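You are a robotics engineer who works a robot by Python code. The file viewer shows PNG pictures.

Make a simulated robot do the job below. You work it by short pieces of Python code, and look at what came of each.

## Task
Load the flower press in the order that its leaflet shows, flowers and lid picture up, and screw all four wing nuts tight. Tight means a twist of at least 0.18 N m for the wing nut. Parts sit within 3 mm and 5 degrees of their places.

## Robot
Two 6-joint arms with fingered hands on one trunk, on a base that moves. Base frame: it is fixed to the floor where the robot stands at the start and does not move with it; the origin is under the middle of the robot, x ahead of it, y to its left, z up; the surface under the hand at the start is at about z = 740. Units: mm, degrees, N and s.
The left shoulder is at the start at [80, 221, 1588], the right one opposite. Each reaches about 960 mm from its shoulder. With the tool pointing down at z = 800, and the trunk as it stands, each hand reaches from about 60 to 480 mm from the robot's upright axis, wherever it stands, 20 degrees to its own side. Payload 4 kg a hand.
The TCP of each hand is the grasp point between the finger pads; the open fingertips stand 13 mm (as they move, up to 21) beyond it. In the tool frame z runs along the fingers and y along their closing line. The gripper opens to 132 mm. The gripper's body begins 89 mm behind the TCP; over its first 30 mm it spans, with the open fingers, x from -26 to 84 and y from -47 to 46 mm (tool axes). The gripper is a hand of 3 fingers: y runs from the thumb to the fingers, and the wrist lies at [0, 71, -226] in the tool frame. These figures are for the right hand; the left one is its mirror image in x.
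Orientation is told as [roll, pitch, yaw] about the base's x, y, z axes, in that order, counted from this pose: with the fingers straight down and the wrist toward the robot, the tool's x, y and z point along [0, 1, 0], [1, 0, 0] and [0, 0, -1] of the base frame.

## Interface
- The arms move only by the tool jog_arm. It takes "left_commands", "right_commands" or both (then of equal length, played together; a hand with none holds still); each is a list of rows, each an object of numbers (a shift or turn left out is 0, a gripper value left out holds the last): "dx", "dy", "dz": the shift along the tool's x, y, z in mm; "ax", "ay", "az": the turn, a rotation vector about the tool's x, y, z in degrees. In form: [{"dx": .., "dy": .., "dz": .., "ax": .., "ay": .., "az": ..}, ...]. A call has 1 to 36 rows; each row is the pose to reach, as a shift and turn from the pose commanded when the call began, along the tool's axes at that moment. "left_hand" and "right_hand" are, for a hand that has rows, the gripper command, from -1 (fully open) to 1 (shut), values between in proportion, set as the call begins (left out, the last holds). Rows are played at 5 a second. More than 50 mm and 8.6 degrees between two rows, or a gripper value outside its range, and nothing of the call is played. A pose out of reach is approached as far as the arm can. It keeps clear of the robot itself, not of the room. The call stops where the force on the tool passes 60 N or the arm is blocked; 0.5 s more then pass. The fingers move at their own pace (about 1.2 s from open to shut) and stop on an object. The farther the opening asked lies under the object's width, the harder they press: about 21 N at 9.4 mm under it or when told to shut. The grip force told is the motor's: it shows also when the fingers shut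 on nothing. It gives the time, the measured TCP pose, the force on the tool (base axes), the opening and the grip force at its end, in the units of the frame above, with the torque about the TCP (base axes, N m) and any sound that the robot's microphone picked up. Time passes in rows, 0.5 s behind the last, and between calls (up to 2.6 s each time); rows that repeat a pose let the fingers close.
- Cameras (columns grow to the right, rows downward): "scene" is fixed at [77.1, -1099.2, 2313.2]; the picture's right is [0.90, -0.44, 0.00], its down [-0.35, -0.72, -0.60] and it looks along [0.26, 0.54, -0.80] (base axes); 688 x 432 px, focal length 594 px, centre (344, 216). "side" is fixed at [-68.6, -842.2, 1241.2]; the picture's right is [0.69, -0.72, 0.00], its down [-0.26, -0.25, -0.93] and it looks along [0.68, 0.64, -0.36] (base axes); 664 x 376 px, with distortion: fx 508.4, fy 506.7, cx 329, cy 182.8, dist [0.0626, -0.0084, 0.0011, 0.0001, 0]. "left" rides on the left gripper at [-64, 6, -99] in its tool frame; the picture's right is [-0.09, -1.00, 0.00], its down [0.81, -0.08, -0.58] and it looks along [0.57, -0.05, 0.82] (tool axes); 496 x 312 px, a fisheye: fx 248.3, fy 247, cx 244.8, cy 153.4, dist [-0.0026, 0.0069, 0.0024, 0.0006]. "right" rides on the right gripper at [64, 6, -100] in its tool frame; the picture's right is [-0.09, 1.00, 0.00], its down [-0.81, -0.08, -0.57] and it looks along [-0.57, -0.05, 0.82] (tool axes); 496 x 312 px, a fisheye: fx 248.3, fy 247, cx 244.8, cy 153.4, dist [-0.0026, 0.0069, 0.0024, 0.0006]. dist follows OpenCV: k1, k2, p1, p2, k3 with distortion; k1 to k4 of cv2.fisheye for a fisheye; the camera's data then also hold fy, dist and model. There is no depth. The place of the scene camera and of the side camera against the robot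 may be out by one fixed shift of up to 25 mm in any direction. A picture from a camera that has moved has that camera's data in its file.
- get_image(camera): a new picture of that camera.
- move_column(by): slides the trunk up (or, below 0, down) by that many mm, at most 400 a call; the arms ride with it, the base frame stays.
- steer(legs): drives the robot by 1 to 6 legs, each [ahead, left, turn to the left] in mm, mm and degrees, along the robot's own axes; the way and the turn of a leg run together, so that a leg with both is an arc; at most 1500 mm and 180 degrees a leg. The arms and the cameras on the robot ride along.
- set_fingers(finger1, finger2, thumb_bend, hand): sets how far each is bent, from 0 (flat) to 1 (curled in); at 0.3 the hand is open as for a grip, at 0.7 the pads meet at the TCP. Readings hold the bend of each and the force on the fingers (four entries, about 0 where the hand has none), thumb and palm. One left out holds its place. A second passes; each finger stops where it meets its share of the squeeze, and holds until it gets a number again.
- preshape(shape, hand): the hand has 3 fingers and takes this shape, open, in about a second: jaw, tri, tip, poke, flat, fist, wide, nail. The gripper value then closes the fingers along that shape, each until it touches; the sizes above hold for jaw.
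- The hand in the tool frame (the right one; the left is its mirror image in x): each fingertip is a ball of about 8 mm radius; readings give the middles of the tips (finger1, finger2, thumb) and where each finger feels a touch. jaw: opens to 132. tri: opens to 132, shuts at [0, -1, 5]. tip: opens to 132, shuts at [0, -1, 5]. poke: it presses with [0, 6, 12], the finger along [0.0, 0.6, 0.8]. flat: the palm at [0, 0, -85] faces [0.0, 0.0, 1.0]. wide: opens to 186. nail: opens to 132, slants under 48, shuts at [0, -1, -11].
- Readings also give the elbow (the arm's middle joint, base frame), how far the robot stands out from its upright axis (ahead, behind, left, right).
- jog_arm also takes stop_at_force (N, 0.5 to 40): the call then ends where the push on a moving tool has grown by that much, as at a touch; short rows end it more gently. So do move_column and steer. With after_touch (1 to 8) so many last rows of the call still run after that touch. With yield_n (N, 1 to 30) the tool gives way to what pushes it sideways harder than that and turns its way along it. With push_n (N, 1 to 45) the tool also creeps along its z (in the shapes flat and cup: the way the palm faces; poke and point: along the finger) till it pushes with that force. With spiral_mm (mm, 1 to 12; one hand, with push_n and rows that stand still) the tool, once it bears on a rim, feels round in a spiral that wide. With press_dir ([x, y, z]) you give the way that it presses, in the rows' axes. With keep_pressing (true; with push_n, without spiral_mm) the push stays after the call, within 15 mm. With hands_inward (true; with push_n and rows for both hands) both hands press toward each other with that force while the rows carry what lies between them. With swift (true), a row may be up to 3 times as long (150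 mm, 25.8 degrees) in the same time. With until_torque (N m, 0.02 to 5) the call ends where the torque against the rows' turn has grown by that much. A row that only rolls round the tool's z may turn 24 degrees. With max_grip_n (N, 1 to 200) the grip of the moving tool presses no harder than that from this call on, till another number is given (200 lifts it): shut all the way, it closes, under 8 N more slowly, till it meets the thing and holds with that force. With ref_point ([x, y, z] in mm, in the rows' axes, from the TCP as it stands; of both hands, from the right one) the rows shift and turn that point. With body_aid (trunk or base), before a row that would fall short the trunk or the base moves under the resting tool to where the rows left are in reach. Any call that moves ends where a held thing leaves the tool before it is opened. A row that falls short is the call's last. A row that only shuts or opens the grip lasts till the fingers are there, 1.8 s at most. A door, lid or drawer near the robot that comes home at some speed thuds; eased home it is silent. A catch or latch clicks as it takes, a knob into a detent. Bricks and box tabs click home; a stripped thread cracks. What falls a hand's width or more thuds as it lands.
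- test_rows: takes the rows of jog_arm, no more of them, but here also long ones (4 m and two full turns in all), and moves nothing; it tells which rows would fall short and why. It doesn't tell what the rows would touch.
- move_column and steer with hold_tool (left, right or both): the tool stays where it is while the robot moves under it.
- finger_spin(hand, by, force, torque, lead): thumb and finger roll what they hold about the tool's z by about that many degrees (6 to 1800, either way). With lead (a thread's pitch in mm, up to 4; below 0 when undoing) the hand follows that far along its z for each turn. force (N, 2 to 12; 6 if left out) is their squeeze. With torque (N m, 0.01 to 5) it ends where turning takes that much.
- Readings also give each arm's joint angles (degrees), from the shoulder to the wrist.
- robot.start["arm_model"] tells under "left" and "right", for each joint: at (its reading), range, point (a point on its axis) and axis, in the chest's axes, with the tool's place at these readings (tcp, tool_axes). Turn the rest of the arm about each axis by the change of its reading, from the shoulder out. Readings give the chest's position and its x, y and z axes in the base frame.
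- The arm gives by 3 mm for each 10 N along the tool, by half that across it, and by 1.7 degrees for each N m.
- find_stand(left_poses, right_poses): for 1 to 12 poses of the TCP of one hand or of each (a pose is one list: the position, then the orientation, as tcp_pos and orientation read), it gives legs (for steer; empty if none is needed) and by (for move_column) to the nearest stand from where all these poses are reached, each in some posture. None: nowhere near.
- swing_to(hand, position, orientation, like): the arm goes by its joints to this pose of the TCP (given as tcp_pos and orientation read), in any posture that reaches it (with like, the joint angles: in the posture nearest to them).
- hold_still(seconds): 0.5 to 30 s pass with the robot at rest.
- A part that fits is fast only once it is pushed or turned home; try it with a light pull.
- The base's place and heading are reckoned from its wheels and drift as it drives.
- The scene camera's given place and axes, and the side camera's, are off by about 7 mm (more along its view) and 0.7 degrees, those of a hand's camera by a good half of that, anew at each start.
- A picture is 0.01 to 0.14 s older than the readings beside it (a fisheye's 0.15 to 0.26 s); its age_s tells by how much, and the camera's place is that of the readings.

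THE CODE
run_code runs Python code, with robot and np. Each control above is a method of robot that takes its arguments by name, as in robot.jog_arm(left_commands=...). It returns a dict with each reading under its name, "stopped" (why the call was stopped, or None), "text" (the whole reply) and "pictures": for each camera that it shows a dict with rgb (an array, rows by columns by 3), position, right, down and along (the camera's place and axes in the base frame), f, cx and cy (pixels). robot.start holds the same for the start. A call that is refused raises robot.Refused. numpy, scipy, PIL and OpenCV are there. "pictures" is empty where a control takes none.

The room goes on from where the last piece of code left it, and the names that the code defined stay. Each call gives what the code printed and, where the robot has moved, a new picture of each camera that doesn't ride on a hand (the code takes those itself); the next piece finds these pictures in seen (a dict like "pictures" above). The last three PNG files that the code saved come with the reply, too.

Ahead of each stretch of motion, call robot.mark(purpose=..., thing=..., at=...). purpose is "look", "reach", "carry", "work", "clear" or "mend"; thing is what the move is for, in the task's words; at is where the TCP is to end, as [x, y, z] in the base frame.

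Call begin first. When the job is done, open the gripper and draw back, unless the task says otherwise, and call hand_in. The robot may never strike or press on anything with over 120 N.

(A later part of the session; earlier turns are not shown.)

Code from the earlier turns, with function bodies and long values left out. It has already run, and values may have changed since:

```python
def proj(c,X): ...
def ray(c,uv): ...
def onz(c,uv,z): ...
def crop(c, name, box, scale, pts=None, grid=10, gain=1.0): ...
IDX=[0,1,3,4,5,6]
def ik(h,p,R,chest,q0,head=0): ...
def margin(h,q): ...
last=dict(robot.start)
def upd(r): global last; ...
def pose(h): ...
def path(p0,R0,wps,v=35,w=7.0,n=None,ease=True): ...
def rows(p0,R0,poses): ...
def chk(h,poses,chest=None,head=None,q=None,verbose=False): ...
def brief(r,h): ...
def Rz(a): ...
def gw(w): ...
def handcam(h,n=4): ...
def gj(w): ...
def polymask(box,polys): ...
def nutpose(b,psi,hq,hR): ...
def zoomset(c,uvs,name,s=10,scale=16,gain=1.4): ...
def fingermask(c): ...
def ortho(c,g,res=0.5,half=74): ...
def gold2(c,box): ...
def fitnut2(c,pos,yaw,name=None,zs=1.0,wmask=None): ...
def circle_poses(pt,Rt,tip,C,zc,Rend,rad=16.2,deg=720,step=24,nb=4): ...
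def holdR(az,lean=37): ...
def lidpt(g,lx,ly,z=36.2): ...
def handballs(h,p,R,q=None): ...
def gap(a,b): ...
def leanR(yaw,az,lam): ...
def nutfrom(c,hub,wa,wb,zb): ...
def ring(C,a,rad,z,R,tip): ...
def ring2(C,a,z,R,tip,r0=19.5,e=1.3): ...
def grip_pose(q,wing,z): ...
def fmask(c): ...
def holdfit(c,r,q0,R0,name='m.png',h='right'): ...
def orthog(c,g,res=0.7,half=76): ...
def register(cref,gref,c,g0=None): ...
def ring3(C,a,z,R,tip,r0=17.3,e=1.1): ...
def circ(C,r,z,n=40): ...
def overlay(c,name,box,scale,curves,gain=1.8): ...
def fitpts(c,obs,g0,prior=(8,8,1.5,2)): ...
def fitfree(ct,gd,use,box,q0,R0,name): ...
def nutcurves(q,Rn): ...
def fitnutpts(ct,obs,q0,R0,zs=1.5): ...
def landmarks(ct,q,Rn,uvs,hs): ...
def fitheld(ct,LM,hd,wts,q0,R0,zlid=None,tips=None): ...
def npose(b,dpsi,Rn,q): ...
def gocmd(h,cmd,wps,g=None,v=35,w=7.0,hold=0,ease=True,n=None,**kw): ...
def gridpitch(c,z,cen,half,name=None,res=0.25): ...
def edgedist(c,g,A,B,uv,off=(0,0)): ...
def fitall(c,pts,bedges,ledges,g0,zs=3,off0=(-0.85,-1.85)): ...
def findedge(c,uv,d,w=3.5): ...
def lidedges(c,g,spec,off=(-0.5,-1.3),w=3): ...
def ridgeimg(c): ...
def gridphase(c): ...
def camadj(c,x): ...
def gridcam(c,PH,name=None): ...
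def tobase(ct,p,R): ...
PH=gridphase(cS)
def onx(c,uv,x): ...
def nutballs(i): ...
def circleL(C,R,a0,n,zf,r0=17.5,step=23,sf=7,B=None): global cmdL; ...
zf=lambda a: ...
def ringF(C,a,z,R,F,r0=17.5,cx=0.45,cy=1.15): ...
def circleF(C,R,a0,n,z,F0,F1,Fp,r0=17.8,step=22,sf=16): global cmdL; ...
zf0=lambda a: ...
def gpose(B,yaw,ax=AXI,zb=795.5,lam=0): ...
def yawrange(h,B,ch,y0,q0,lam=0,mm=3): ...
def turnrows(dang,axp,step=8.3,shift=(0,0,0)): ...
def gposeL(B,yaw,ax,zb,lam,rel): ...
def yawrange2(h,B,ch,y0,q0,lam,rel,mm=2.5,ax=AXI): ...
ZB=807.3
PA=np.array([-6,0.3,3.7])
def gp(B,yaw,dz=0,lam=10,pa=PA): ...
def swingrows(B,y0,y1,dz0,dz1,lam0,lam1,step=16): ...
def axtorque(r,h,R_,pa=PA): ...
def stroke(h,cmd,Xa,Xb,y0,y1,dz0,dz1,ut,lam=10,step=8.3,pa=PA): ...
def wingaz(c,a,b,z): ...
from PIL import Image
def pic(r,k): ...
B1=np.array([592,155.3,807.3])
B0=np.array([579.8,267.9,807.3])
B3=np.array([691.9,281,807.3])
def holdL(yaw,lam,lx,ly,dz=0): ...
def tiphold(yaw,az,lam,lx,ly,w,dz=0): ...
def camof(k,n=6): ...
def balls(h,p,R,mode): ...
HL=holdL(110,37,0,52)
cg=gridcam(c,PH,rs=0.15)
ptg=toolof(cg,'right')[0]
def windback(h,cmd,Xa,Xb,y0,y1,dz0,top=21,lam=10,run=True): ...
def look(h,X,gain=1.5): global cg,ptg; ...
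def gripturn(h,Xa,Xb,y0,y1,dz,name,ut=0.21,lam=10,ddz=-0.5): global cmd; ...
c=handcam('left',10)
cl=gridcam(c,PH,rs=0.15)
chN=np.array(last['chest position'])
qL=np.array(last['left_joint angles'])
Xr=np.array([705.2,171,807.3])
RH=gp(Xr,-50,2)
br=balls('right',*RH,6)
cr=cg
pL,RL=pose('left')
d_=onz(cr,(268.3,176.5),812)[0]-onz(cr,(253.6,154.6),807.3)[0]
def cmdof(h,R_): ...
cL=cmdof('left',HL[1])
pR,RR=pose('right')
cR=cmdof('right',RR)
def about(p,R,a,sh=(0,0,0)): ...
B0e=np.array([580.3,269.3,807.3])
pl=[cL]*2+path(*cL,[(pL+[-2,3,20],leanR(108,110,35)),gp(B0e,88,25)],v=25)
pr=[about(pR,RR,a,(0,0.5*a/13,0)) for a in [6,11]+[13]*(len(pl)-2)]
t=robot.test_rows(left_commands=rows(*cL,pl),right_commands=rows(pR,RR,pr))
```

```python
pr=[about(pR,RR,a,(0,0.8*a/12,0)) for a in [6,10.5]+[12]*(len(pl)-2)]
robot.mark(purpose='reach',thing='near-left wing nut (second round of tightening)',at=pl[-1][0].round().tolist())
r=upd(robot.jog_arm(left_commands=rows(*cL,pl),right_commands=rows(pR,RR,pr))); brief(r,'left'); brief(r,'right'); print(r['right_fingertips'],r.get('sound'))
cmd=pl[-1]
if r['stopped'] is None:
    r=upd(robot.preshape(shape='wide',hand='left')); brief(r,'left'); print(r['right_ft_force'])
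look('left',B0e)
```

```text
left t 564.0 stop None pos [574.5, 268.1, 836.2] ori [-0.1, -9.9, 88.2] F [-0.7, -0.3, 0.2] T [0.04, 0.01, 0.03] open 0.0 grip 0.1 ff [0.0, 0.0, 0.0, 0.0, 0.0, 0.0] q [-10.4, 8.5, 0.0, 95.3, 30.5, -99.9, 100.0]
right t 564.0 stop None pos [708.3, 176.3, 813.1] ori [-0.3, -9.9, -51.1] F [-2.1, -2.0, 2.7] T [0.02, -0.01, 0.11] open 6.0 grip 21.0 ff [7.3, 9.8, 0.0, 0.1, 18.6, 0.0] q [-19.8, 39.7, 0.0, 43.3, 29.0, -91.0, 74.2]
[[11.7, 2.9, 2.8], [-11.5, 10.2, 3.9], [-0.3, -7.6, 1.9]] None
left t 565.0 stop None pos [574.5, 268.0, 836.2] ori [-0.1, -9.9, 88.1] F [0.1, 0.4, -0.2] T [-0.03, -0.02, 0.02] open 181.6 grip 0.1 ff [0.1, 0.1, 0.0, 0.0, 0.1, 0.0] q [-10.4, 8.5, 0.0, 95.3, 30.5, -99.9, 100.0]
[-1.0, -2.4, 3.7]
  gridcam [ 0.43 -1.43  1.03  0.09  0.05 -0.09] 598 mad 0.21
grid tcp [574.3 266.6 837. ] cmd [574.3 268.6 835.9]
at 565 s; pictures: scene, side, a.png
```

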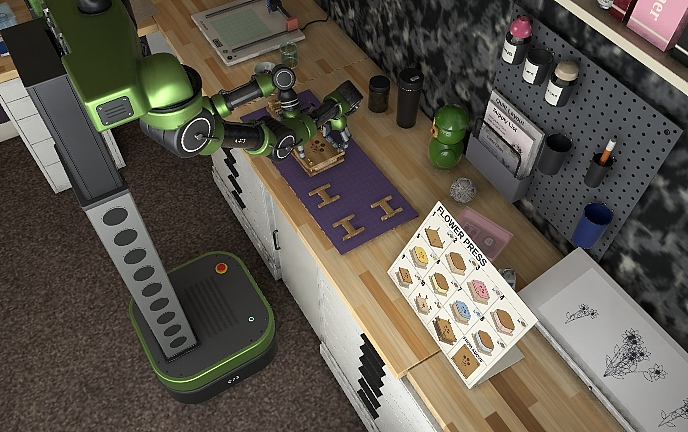

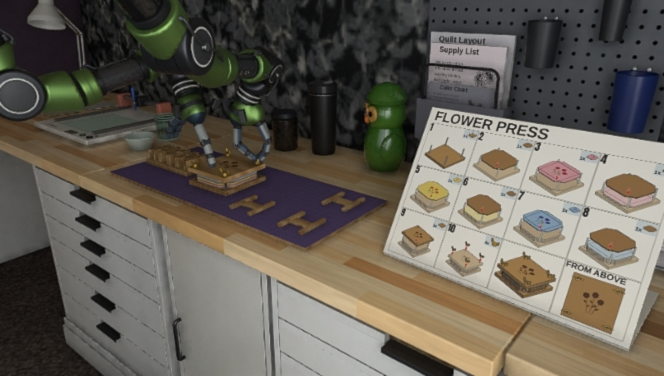

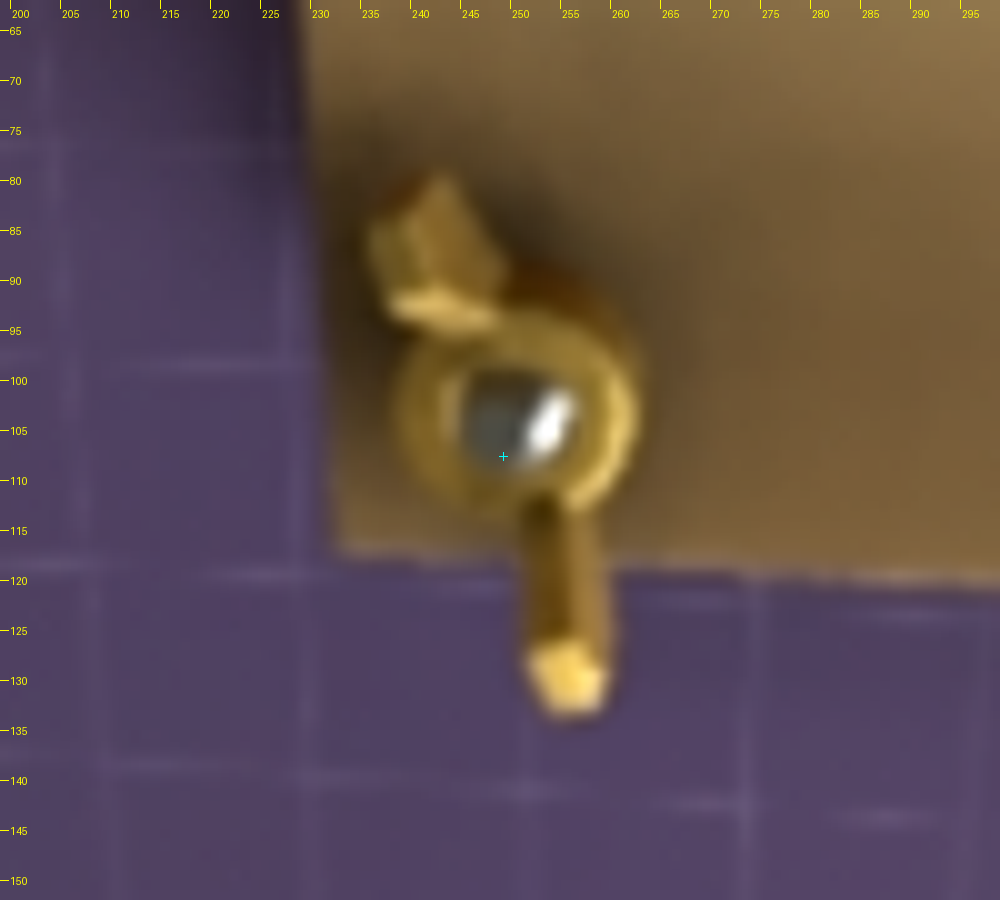

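```python
X=onz(cg,(249.0,104.8),ZB)[0]; off=cmd[0]-ptg; az=wingaz(cg,(243.7,86.5),(255.8,129.8),811.3); print(X.round(1),off.round(1),az,'edge',wingaz(cg,(233,117.5),(299,121),795.5))
off=0.5*(off+cmd[0]-pose('left')[0]); print(off)
Xa=X+np.r_[off[:2],0]; dz=1.5; y0=round(az[0]+70); print(y0)
robot.mark(purpose='reach',thing='near-left wing nut (second round of tightening)',at=gp(Xa,y0,dz)[0].round().tolist())
r,cmd=gocmd('left',cmd,[gp(Xa,y0,19.5)],g=gw(14),n=8)
print(r['left_fingertips'])
look('left',X)
```

```text
[582.1 269.6 807.3] [-0.   1.9 -1.1] (18.8, 28.0) edge (95.5, 43.7)
[-0.14  1.25 -0.72]
89
left t 567.2 stop None pos [575.6, 269.5, 830.8] ori [0.0, -9.8, 89.1] F [0.0, -0.2, 0.3] T [0.0, 0.04, 0.01] open 40.7 grip 0.0 ff [0.1, 0.0, 0.0, 0.0, 0.1, 0.0] q [-10.1, 8.5, 0.0, 94.3, 30.4, -98.9, 100.3]
[[-11.8, 27.1, 4.8], [12.8, 29.0, 6.1], [-0.2, -31.2, 3.8]]
  gridcam [ 0.01 -1.76  0.74  0.16  0.06 -0.08] 436 mad 0.16
grid tcp [575.3 268.4 831.7] cmd [576.  270.1 830.4]
at 568 s; pictures: scene, side, a.png
```

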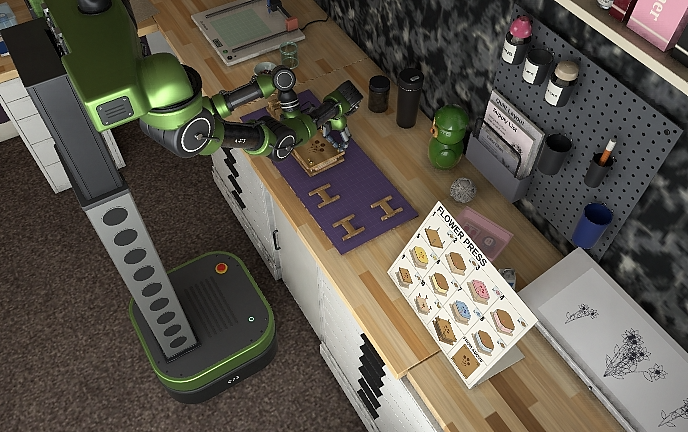

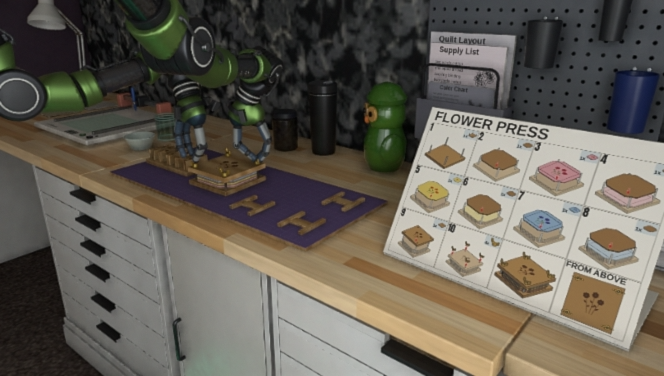

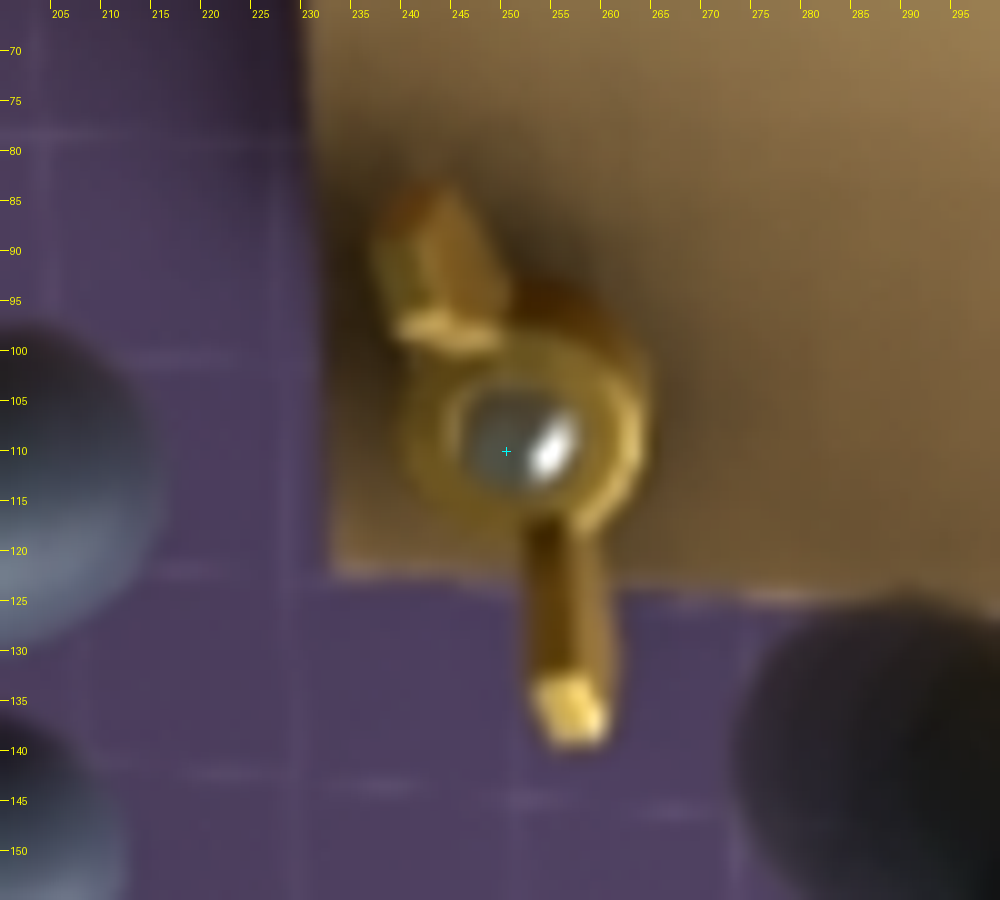

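```python
off=cmd[0]-ptg; Xa=X+np.array([0.3,1.4,0]); dz=0.9
r,cmd=gocmd('left',cmd,[gp(Xa,y0,dz)],v=8,stop_at_force=6)
def griptwist(h,Xa,y0,dz,name,span=36,ut=0.22):
    global cmd
    r=upd(robot.jog_arm(**{h+'_commands':[{}]*2,h+'_hand':gw(1)})); brief(r,h); print(r[h+'_fingertips'],r.get(h+'_touch'))
    if r['stopped'] or np.linalg.norm(r[h+'_ft_force'])>7 or not 1.5<r[h+'_opening']<9: print('CHECK GRIP'); return r
    robot.mark(purpose='work',thing=name+' (screw tight)',at=gp(Xa,y0-20,dz)[0].round().tolist())
    r,cmd=stroke(h,cmd,Xa,Xa,y0,y0-span,dz,dz,ut,step=4.5); return r
if r['stopped'] is None: r=griptwist('left',Xa,y0,dz,'near-left wing nut',span=30)
look('left',X)
```

```text
left t 569.3 stop None pos [576.6, 269.2, 813.3] ori [0.0, -9.8, 89.1] F [0.7, -0.5, 0.3] T [0.0, -0.03, 0.0] open 13.1 grip 0.0 ff [0.2, 0.1, 0.0, 0.0, 0.8, 0.0] q [-10.1, 8.4, 0.0, 91.5, 30.2, -96.3, 98.7]
left t 570.4 stop None pos [576.5, 268.9, 813.2] ori [0.0, -9.9, 89.4] F [1.5, -2.2, -0.5] T [0.0, -0.09, 0.28] open 9.1 grip 18.9 ff [10.1, 0.4, 0.0, 0.0, 12.7, 0.0] q [-10.1, 8.4, 0.0, 91.6, 30.2, -96.1, 99.0]
[[-11.7, 12.8, 6.0], [11.8, -1.3, 0.7], [-0.2, -14.2, 2.7]] [[-14.8, 8.9, 4.6], [6.9, -7.5, 0.3], [4.1, -9.6, 4.2]]
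CHECK GRIP
  gridcam [-0.03 -1.51  0.7   0.08  0.01 -0.29] 357 mad 0.16
grid tcp [576.3 268.3 813.9] cmd [576.4 270.2 811.8]
at 570 s; pictures: scene, side, a.png
```

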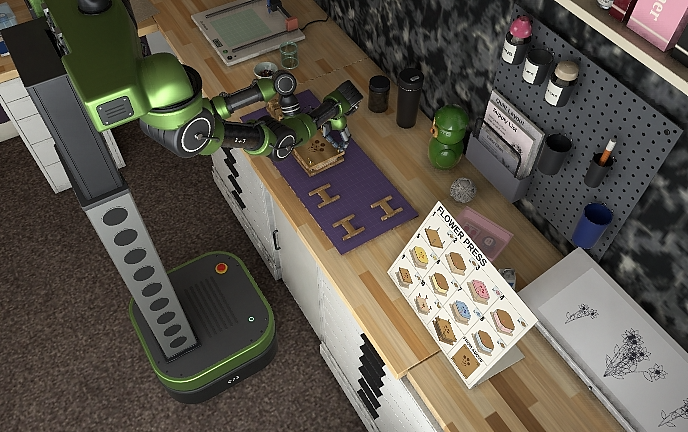

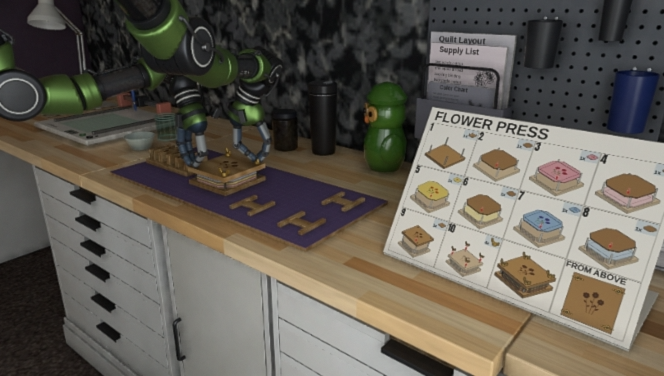

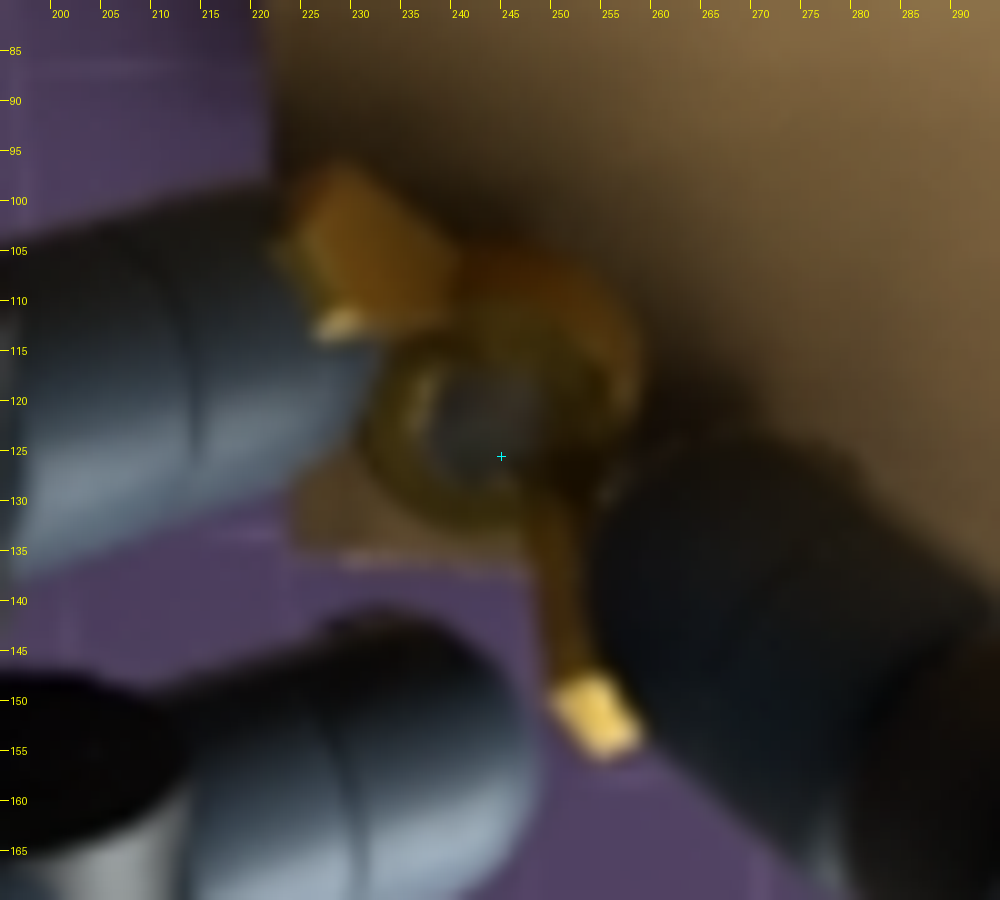

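```python
r=upd(robot.hold_still(seconds=0.8)); brief(r,'left'); print('axis torque',axtorque(r,'left',pose('left')[1]),r.get('left_mean force'),r['left_fingertips'],r.get('left_touch'),'right',r['right_ft_force'],r['right_wrist_torque'])
print(wingaz(cg,(231.8,105),(254.8,151.5),811.3))
look('left',X,gain=2.2)
```

```text
left t 571.2 stop None pos [576.6, 269.0, 813.0] ori [-0.1, -9.9, 89.7] F [1.4, -1.0, -0.3] T [-0.02, -0.08, 0.33] open 7.8 grip 20.5 ff [13.0, 2.9, 0.0, 0.1, 18.4, 0.0] q [-10.2, 8.3, 0.0, 91.6, 30.1, -95.9, 99.2]
axis torque 0.33726900447982733 [2.1, -1.16, 0.24] [[-11.7, 12.8, 6.0], [11.8, -2.2, 1.8], [0.0, -13.0, 3.5]] [[-14.4, 8.9, 4.3], [6.6, -6.0, 0.3], [3.7, -8.2, 3.7]] right [-1.1, -0.4, 4.7] [-0.03, 0.04, 0.13]
(29.2, 28.1)
  gridcam [ 0.09 -1.26  0.32  0.11  0.08 -0.09] 379 mad 0.18
grid tcp [576.5 268.3 813.4] cmd [576.4 270.2 811.8]
at 571 s; pictures: scene, side, a.png
```

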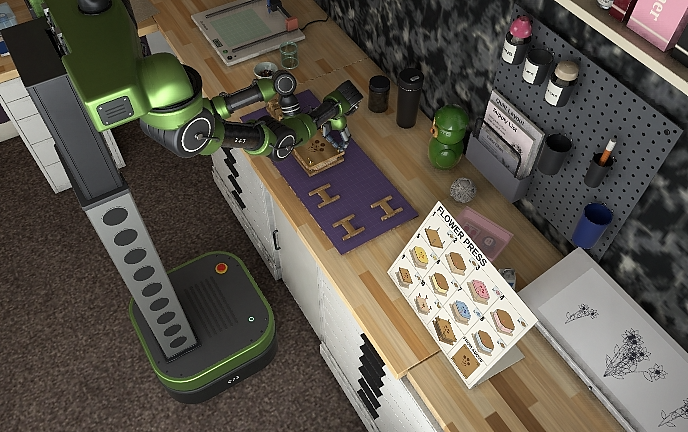

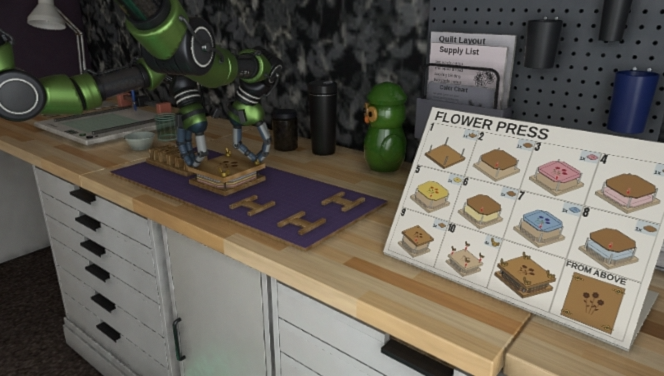

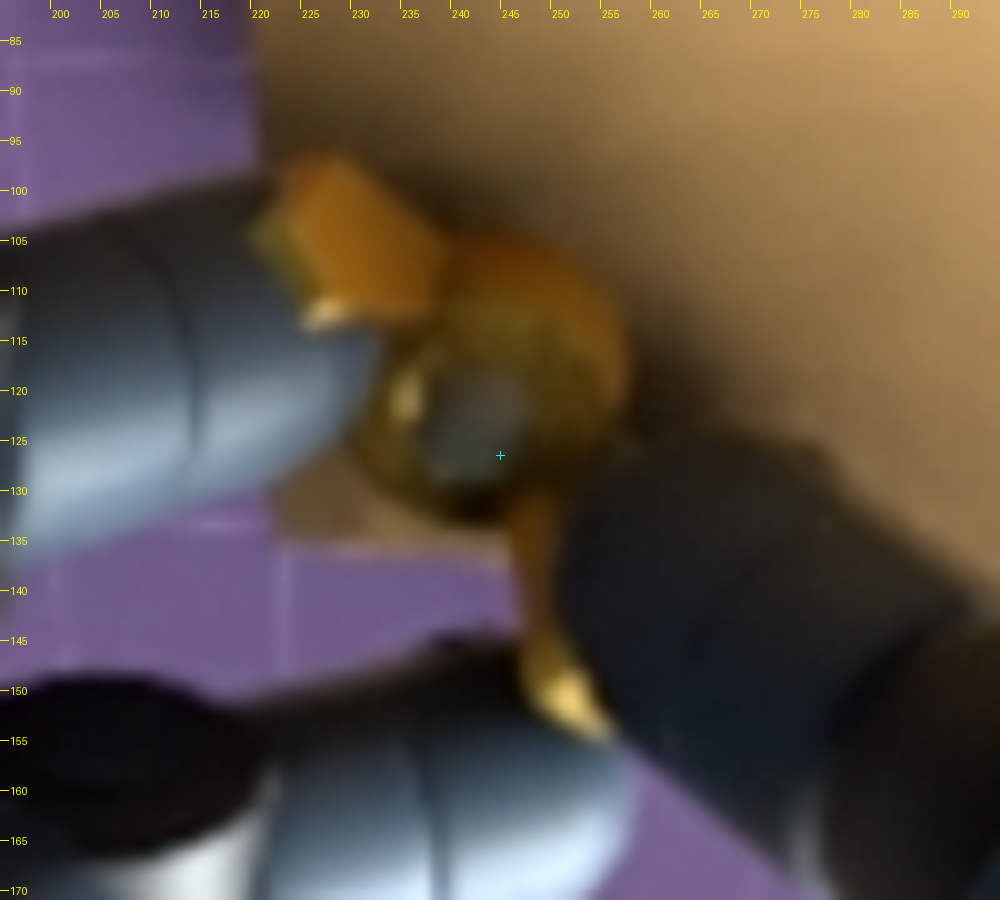

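```python
ch_=dict(cg); ch_['position']=np.array(cg['position'])+np.array([575.3,268.4,831.7])-ptg
for z in(810.3,811.3):
    print('hover',wingaz(ch_,(243,97.7),(257,136),z),(onz(ch_,(243,97.7),z)+onz(ch_,(257,136),z))[0]/2,onz(ch_,(250.6,110),ZB))
    print('grip1',wingaz(cg,(228.5,112.3),(254.8,151.5),z),'grip2',wingaz(cg,(227.3,112.3),(251.7,151),z),(onz(cg,(227.3,112.3),z)+onz(cg,(251.7,151),z))[0]/2,onz(cg,(242.2,124),ZB))
    print('holder view B0',wingaz(cl,(169,239.5),(173,260.7),z),wingaz(cl,(168.5,234),(173,260.7),z),'B3',wingaz(cl,(198.3,14),(241.3,52),z))
def wingmodel(C,az,zb=795.3):
    u=np.array([np.cos(np.radians(az)),np.sin(np.radians(az)),0]); v=np.array([-u[1],u[0],0]); P=[]
    prof=[(6,7),(11,14.5),(14.5,16),(16,9),(7,1.5),(6,7)]
    for s in(1,-1):
        for t in(1.7,-1.7):
            for (r0,z0),(r1,z1) in zip(prof[:-1],prof[1:]):
                for w in np.linspace(0,1,8): P.append(np.r_[C[:2],zb]+s*u*(r0+(r1-r0)*w)+v*t+[0,0,z0+(z1-z0)*w])
    return np.array(P)
C=onz(cl,(166.2,242.2),ZB)[0]; print(C)
a=overlay(cl,'/tmp/o1.png',np.array([138,210,194,270]),8,[(wingmodel(C,19),(255,0,0))],gain=1.6)
b=overlay(cl,'/tmp/o1.png',np.array([138,210,194,270]),8,[(wingmodel(C,31),(0,255,255))],gain=1.6)
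Image.fromarray(np.hstack([a,b])).save('/tmp/o1.png')
C=onz(cg,(242.2,124),ZB)[0]
a=overlay(cg,'/tmp/o2.png',np.array([212,90,272,162]),8,[(wingmodel(C,19),(255,0,0))],gain=2.4)
b=overlay(cg,'/tmp/o2.png',np.array([212,90,272,162]),8,[(wingmodel(C,31),(0,255,255))],gain=2.4)
Image.fromarray(np.hstack([a,b])).save('/tmp/o2.png')
```

```text
hover (24.6, 25.1) [578.92 269.18 810.3 ] [[582.22 269.78 807.3 ]]
grip1 (37.0, 25.5) grip2 (35.2, 24.8) [579.97 271.57 810.3 ] [[583.3  271.22 807.3 ]]
holder view B0 (18.4, 23.2) (17.8, 28.2) B3 (72.6, 25.2)
hover (24.6, 24.9) [579.42 269.08 811.3 ] [[582.22 269.78 807.3 ]]
grip1 (37.0, 25.2) grip2 (35.2, 24.5) [580.56 271.42 811.3 ] [[583.3  271.22 807.3 ]]
holder view B0 (18.4, 22.9) (17.8, 27.8) B3 (72.6, 24.9)
[580.09 269.16 807.3 ]
at 571 s; pictures: o1.png, o2.png
```

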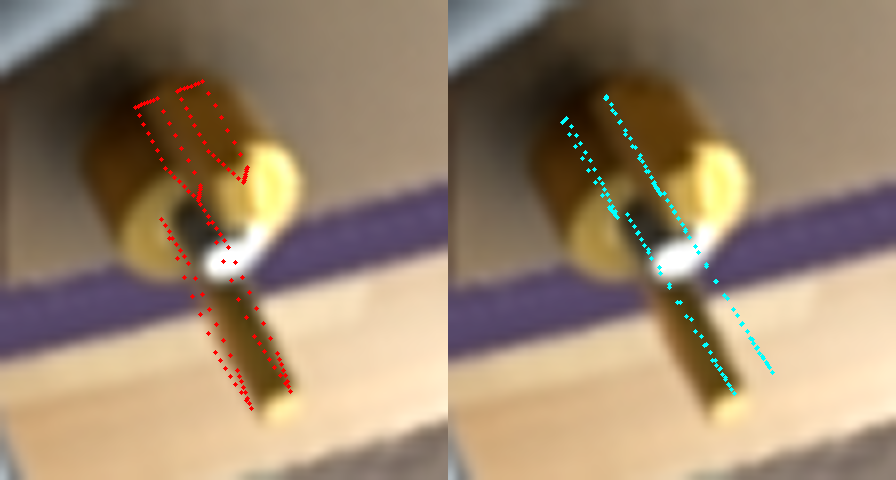

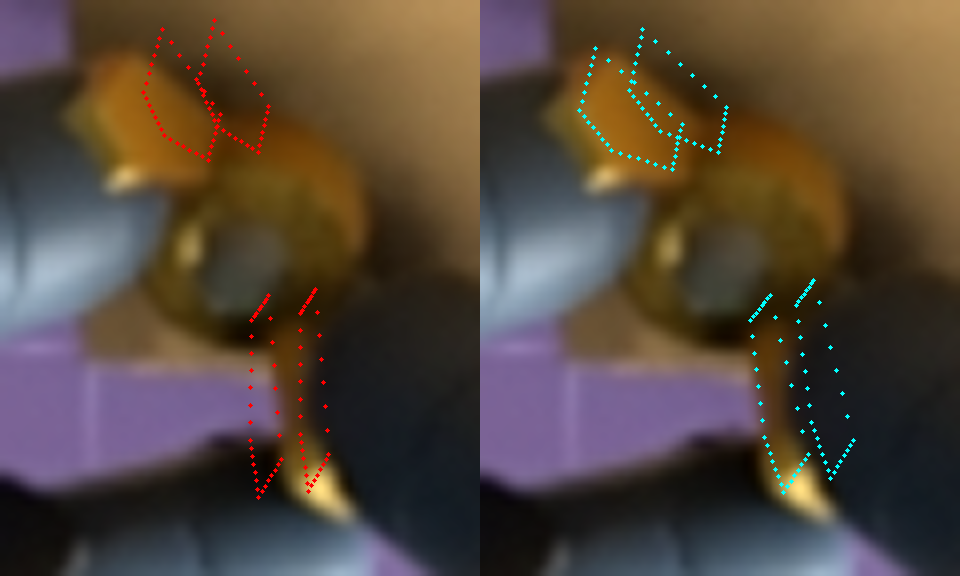

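```python
Ch=onz(ch_,(251.7,108.5),802.5)[0]; Cg=onz(cg,(242.6,121.8),802.5)[0]; print(Ch,Cg)
for az_ in(19,25,30,35,40):
    u=np.array([np.cos(np.radians(az_)),np.sin(np.radians(az_)),0])
    f=lambda c_,C_:proj(c_,[np.r_[C_[:2],811.5]+s*12.5*u for s in(1,-1)]).round(1).tolist()
    print(az_,'hover',f(ch_,Ch),'grip',f(cg,Cg))
print('seen hover A(243,97.7) B(257,136); grip A(227.3,112.3) B(251.7,151)')
c2=handcam('right',8); crop(c2,'/tmp/b.png',(0,0,496,312),2,gain=1.8,grid=50)
crop(cg,'/tmp/c.png',(0,0,496,312),2,gain=1.8,grid=50)
```

```text
[581.09 269.72 802.5 ] [582.07 271.77 802.5 ]
19 hover [[244.1, 94.3], [254.2, 133.9]] grip [[233.0, 107.1], [245.3, 150.6]]
25 hover [[241.8, 94.8], [256.4, 133.6]] grip [[230.5, 107.7], [247.7, 150.2]]
30 hover [[240.0, 95.4], [258.1, 133.1]] grip [[228.5, 108.3], [249.6, 149.7]]
35 hover [[238.3, 96.2], [259.8, 132.5]] grip [[226.5, 109.1], [251.4, 149.1]]
40 hover [[236.6, 97.1], [261.4, 131.7]] grip [[224.7, 110.1], [253.2, 148.3]]
seen hover A(243,97.7) B(257,136); grip A(227.3,112.3) B(251.7,151)
at 571 s; pictures: b.png, c.png
```

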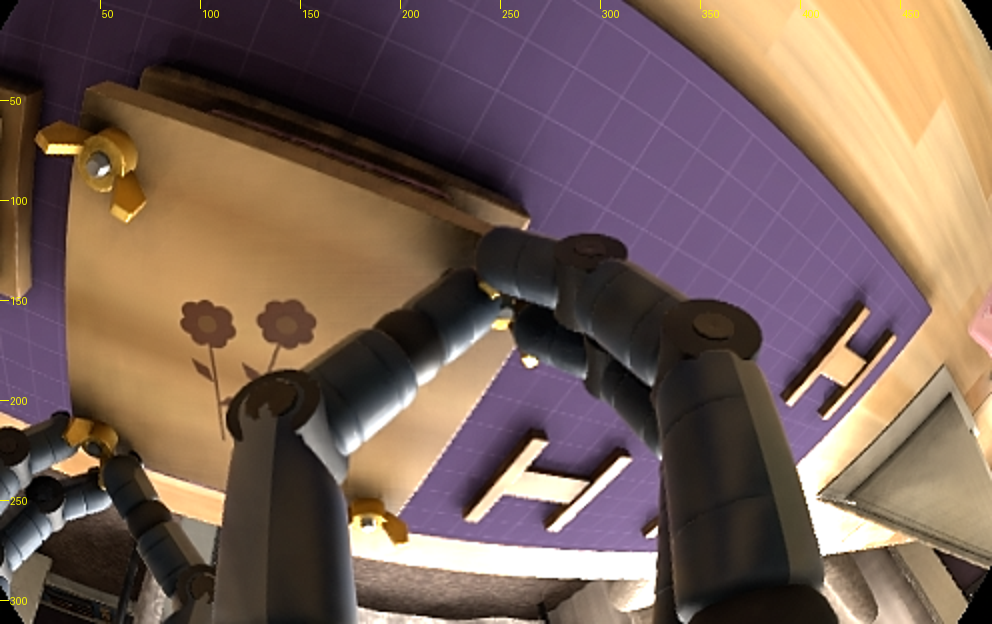

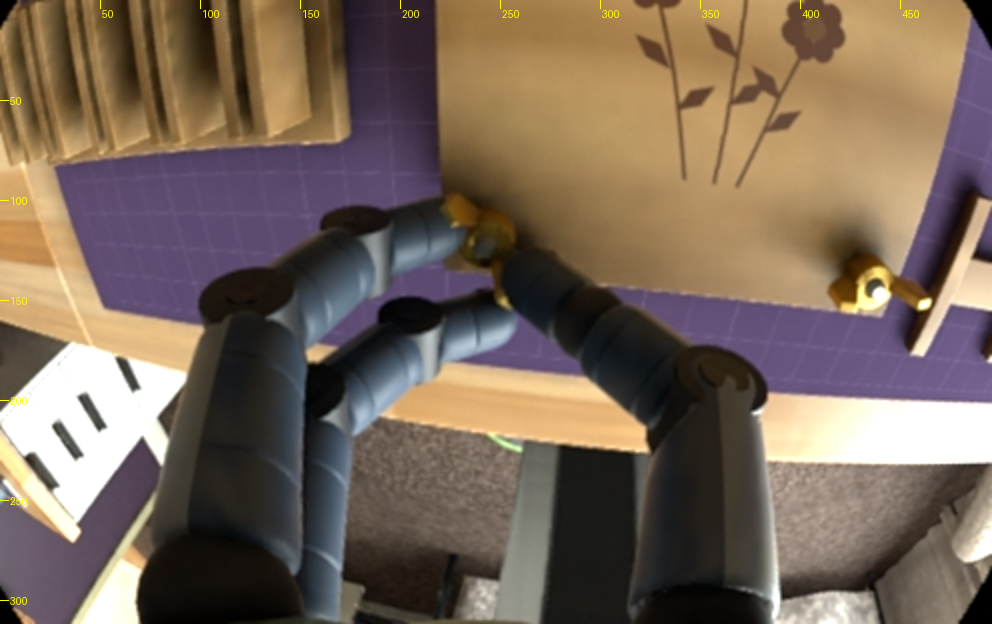

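```python
cr2=gridcam(c2,PH,rs=0.15)
crop(cr2,'/tmp/a.png',(10,50,85,120),12,gain=1.6,grid=5)
crop(cg,'/tmp/b.png',(405,115,475,170),12,gain=1.8,grid=5)
crop(cr2,'/tmp/c.png',(10,195,90,260),12,gain=1.6,grid=5)
```

```text
gridcam [ 0.37 -0.42 -0.11  0.28 -0.11 -0.06] 654 mad 0.13
at 571 s; pictures: a.png, b.png, c.png
```

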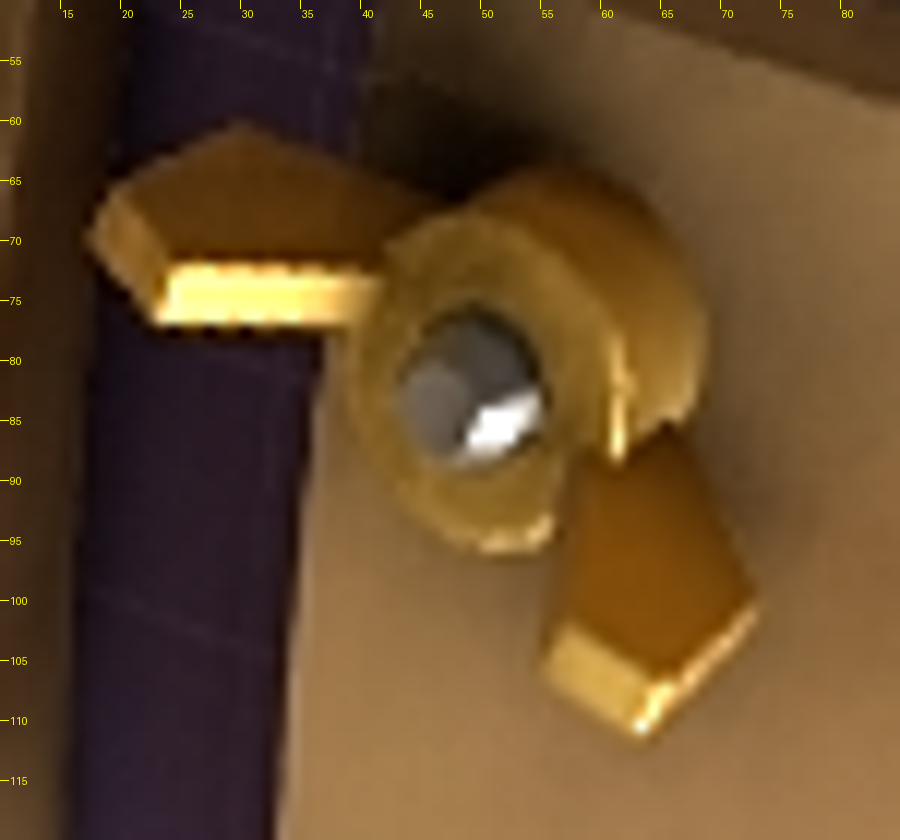

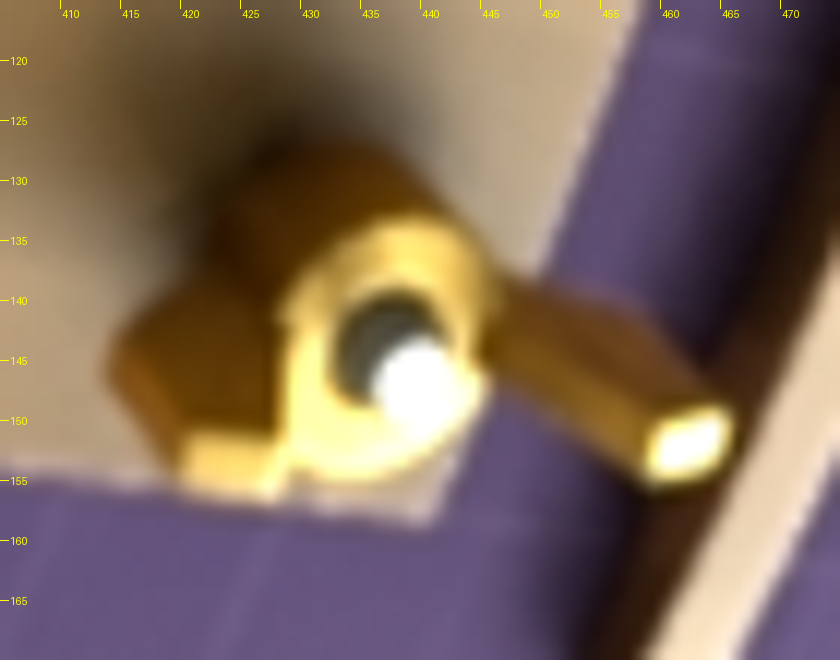

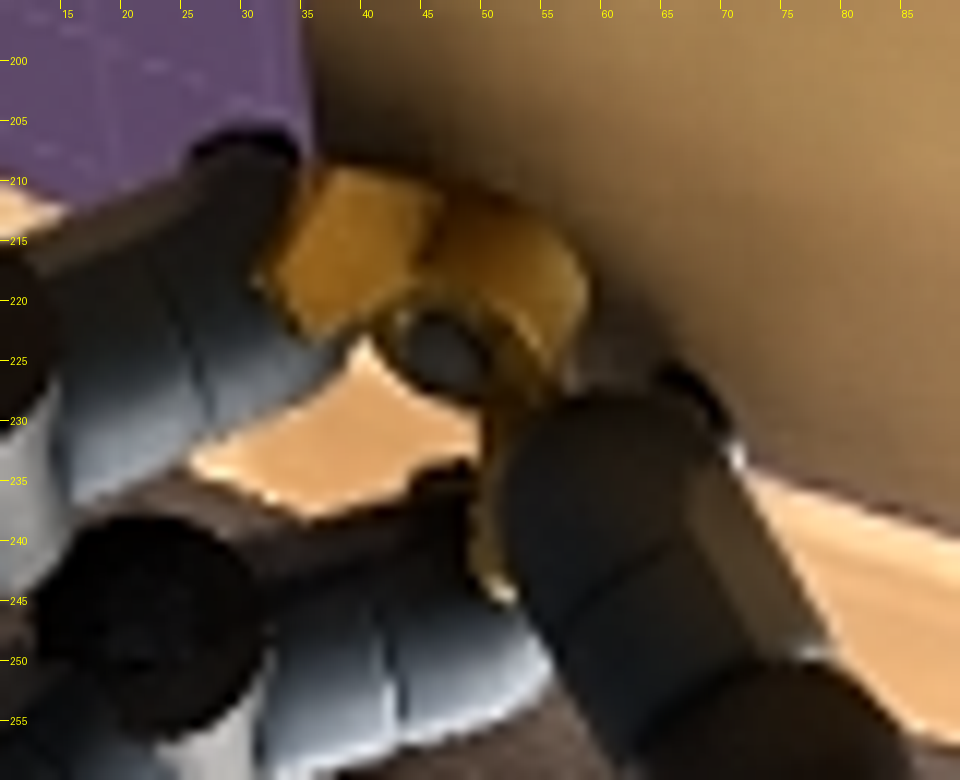

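```python
for z in(810,811.3):
    print('B3 now',wingaz(cr2,(21,71.2),(60,106.5),z),((onz(cr2,(21,71.2),z)+onz(cr2,(60,106.5),z))[0]/2).round(1),onz(cr2,(46.3,84),ZB).round(1),onz(cr2,(50.3,81.7),803.2).round(1))
    print('B1 now',wingaz(cg,(424,153.7),(462.3,152.3),z+1),((onz(cg,(424,153.7),z+1)+onz(cg,(462.3,152.3),z+1))[0]/2).round(1),onz(cg,(440,147),ZB).round(1))
print('lid edges: far',wingaz(cr2,(55,51.5),(84,58.5),795.5),'left',wingaz(cr2,(36.3,83),(33,119),795.5),'near',wingaz(cg,(406,153.7),(440,158.7),796.3))
print('B3 in holder view',wingaz(cl,(198.3,14),(241.3,52),811))
# side faces of B3's wings give the wing outline
az3=wingaz(cr2,(21,71.2),(60,106.5),811)[0]; C3=((onz(cr2,(21,71.2),811)+onz(cr2,(60,106.5),811))[0]/2)
u=np.array([np.cos(np.radians(az3)),np.sin(np.radians(az3)),0]); v=np.array([-u[1],u[0],0]); sg=np.sign((cr2['position']-C3)@v)
for uv in[(30,60.3),(19.5,66),(24.5,72),(41.5,72.5),(47,67),(73,100.5),(65,107),(57,102),(65.5,85)]:
    d=ray(cr2,uv)[0]; t=((C3+sg*1.7*v-cr2['position'])@v)/(d@v); P=cr2['position']+t*d; print(uv,round((P-C3)@u,1),round(P[2],1))
```

```text
B3 now (72.3, 28.1) [691.2 284.4 810. ] [[693.5 282.6 807.3]] [[693.3 282.6 803.2]]
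B1 now (103.7, 28.2) [591.5 156.4 811. ] [[592.8 158.2 807.3]]
B3 now (72.3, 27.8) [692.  283.7 811.3] [[693.5 282.6 807.3]] [[693.3 282.6 803.2]]
B1 now (103.7, 27.9) [592.1 157.6 812.3] [[592.8 158.2 807.3]]
lid edges: far (99.6, 17.7) left (4.7, 23.2) near (93.7, 28.0)
B3 in holder view (72.6, 25.0)
(30, 60.3) 16.3 801.4
(19.5, 66) 16.0 811.1
(24.5, 72) 11.6 811.9
(41.5, 72.5) 6.5 802.4
(47, 67) 7.8 795.1
(73, 100.5) -16.6 802.2
(65, 107) -16.2 811.0
(57, 102) -11.6 812.2
(65.5, 85) -7.3 795.9
at 571 s; pictures: none, as the robot has not moved
```

```python
prof=[(7.2,795.6),(16.4,801.8),(16.1,811),(11.6,812),(6.5,802.4)]
def wingmodel(C,az,dz=0,dense=8):
    u=np.array([np.cos(np.radians(az)),np.sin(np.radians(az)),0]); v=np.array([-u[1],u[0],0]); P=[]
    for s in(1,-1):
        for t in(1.7,-1.7):
            for (r0,z0),(r1,z1) in zip(prof[:-1],prof[1:]):
                for w in np.linspace(0,1,dense): P.append(np.r_[C[:2],dz]+s*u*(r0+(r1-r0)*w)+v*t+[0,0,z0+(z1-z0)*w])
    return np.array(P)
def ringp(C,r,z): return np.array([[C[0]+r*np.cos(a),C[1]+r*np.sin(a),z] for a in np.linspace(0,6.28,30)])
def multi(c_,C,azs,box,gain,name):
    Image.fromarray(np.hstack([overlay(c_,name,np.array(box),7,[(wingmodel(C,a_),(0,255,255)),(ringp(C,7.1,802.8),(255,0,0))],gain=gain) for a_ in azs])).save(name)
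Cl=onz(cl,(163.6,236.5),802.8)[0]; multi(cl,Cl,(14,20,27),[138,210,194,270],1.6,'/tmp/o1.png')
Cg=onz(cg,(242.6,121.8),802.8)[0]; multi(cg,Cg,(25,31,37),[212,90,272,162],2.4,'/tmp/o2.png')
Ch=onz(ch_,(251.7,108.5),802.8)[0]
for az_ in(19,25,31):
    P=proj(ch_,wingmodel(Ch,az_,dense=2)).round(1); print(az_,[P[i*8:(i+1)*8][[0,1,3,5,7]].tolist() for i in range(4)])
```

```text
19 [[[248.0, 93.7], [242.6, 82.7], [239.8, 88.2], [241.4, 96.4], [246.5, 98.7]], [[253.5, 92.8], [248.4, 81.6], [245.8, 87.1], [247.5, 95.4], [252.1, 97.8]], [[253.3, 114.7], [255.1, 132.0], [253.0, 138.9], [251.0, 133.2], [251.5, 118.3]], [[258.5, 113.9], [260.4, 131.3], [258.5, 138.2], [256.7, 132.5], [256.9, 117.6]]]
25 [[[247.0, 94.2], [239.9, 83.6], [236.9, 89.2], [239.4, 97.2], [245.5, 99.2]], [[252.2, 92.8], [245.4, 82.0], [242.8, 87.5], [245.2, 95.6], [250.9, 97.7]], [[254.5, 114.7], [257.8, 131.8], [255.8, 138.7], [253.1, 133.1], [252.6, 118.4]], [[259.6, 113.5], [263.0, 130.6], [261.2, 137.5], [258.6, 131.8], [257.9, 117.1]]]
31 [[[245.9, 94.8], [237.3, 84.8], [234.3, 90.5], [237.5, 98.2], [244.5, 99.8]], [[250.9, 92.9], [242.6, 82.7], [239.8, 88.2], [243.1, 96.0], [249.7, 97.8]], [[255.7, 114.6], [260.5, 131.3], [258.5, 138.3], [255.1, 132.8], [253.8, 118.3]], [[260.6, 112.9], [265.5, 129.6], [263.8, 136.5], [260.5, 131.0], [258.9, 116.5]]]
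at 571 s; pictures: o1.png, o2.png
```

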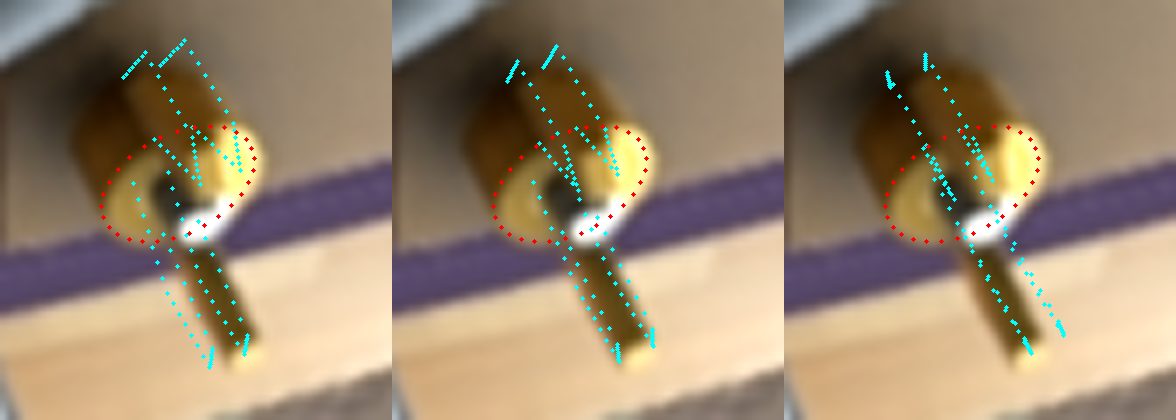

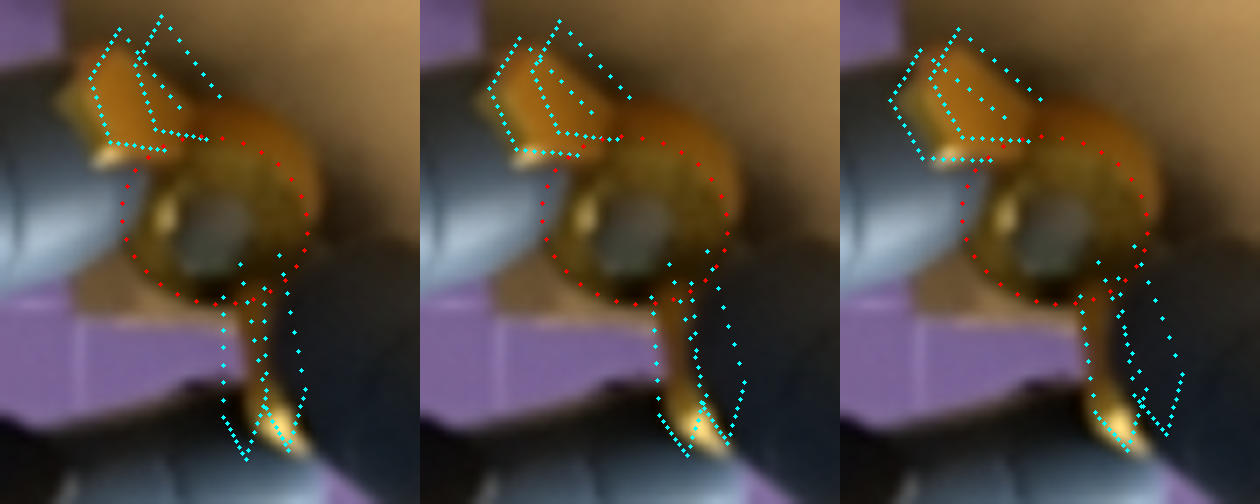

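```python
robot.mark(purpose='clear',thing='near-left wing nut',at=(cmd[0]+[0,0,22]).round().tolist())
ps=[(cmd[0]+[0,0,z],cmd[1]) for z in(0.8,2.5,8,16,22)]
r=upd(robot.jog_arm(left_commands=rows(*cmd,ps),left_hand=gw(19))); brief(r,'left'); print(r['right_ft_force'],r['right_wrist_torque'],r['left_fingertips'],r.get('sound'))
cmd=ps[-1]
look('left',X,gain=1.8); cA=cg
```

```text
left t 573.4 stop None pos [575.3, 269.2, 833.9] ori [0.0, -9.9, 89.0] F [0.5, -0.1, -0.6] T [0.0, -0.02, 0.01] open 18.5 grip 0.0 ff [0.0, 0.1, 0.0, 0.0, 0.1, 0.0] q [-10.2, 8.8, 0.0, 94.5, 30.4, -99.2, 100.5]
[-0.2, -0.1, 4.5] [-0.07, 0.07, 0.2] [[-11.6, 18.2, 5.1], [12.0, 17.1, 5.9], [-0.5, -18.3, 4.4]] None
  gridcam [ 0.71 -1.47  0.33  0.1   0.03 -0.08] 425 mad 0.17
grid tcp [576.7 268.2 834.6] cmd [576.4 270.2 833.8]
at 573 s; pictures: scene, side, a.png
```

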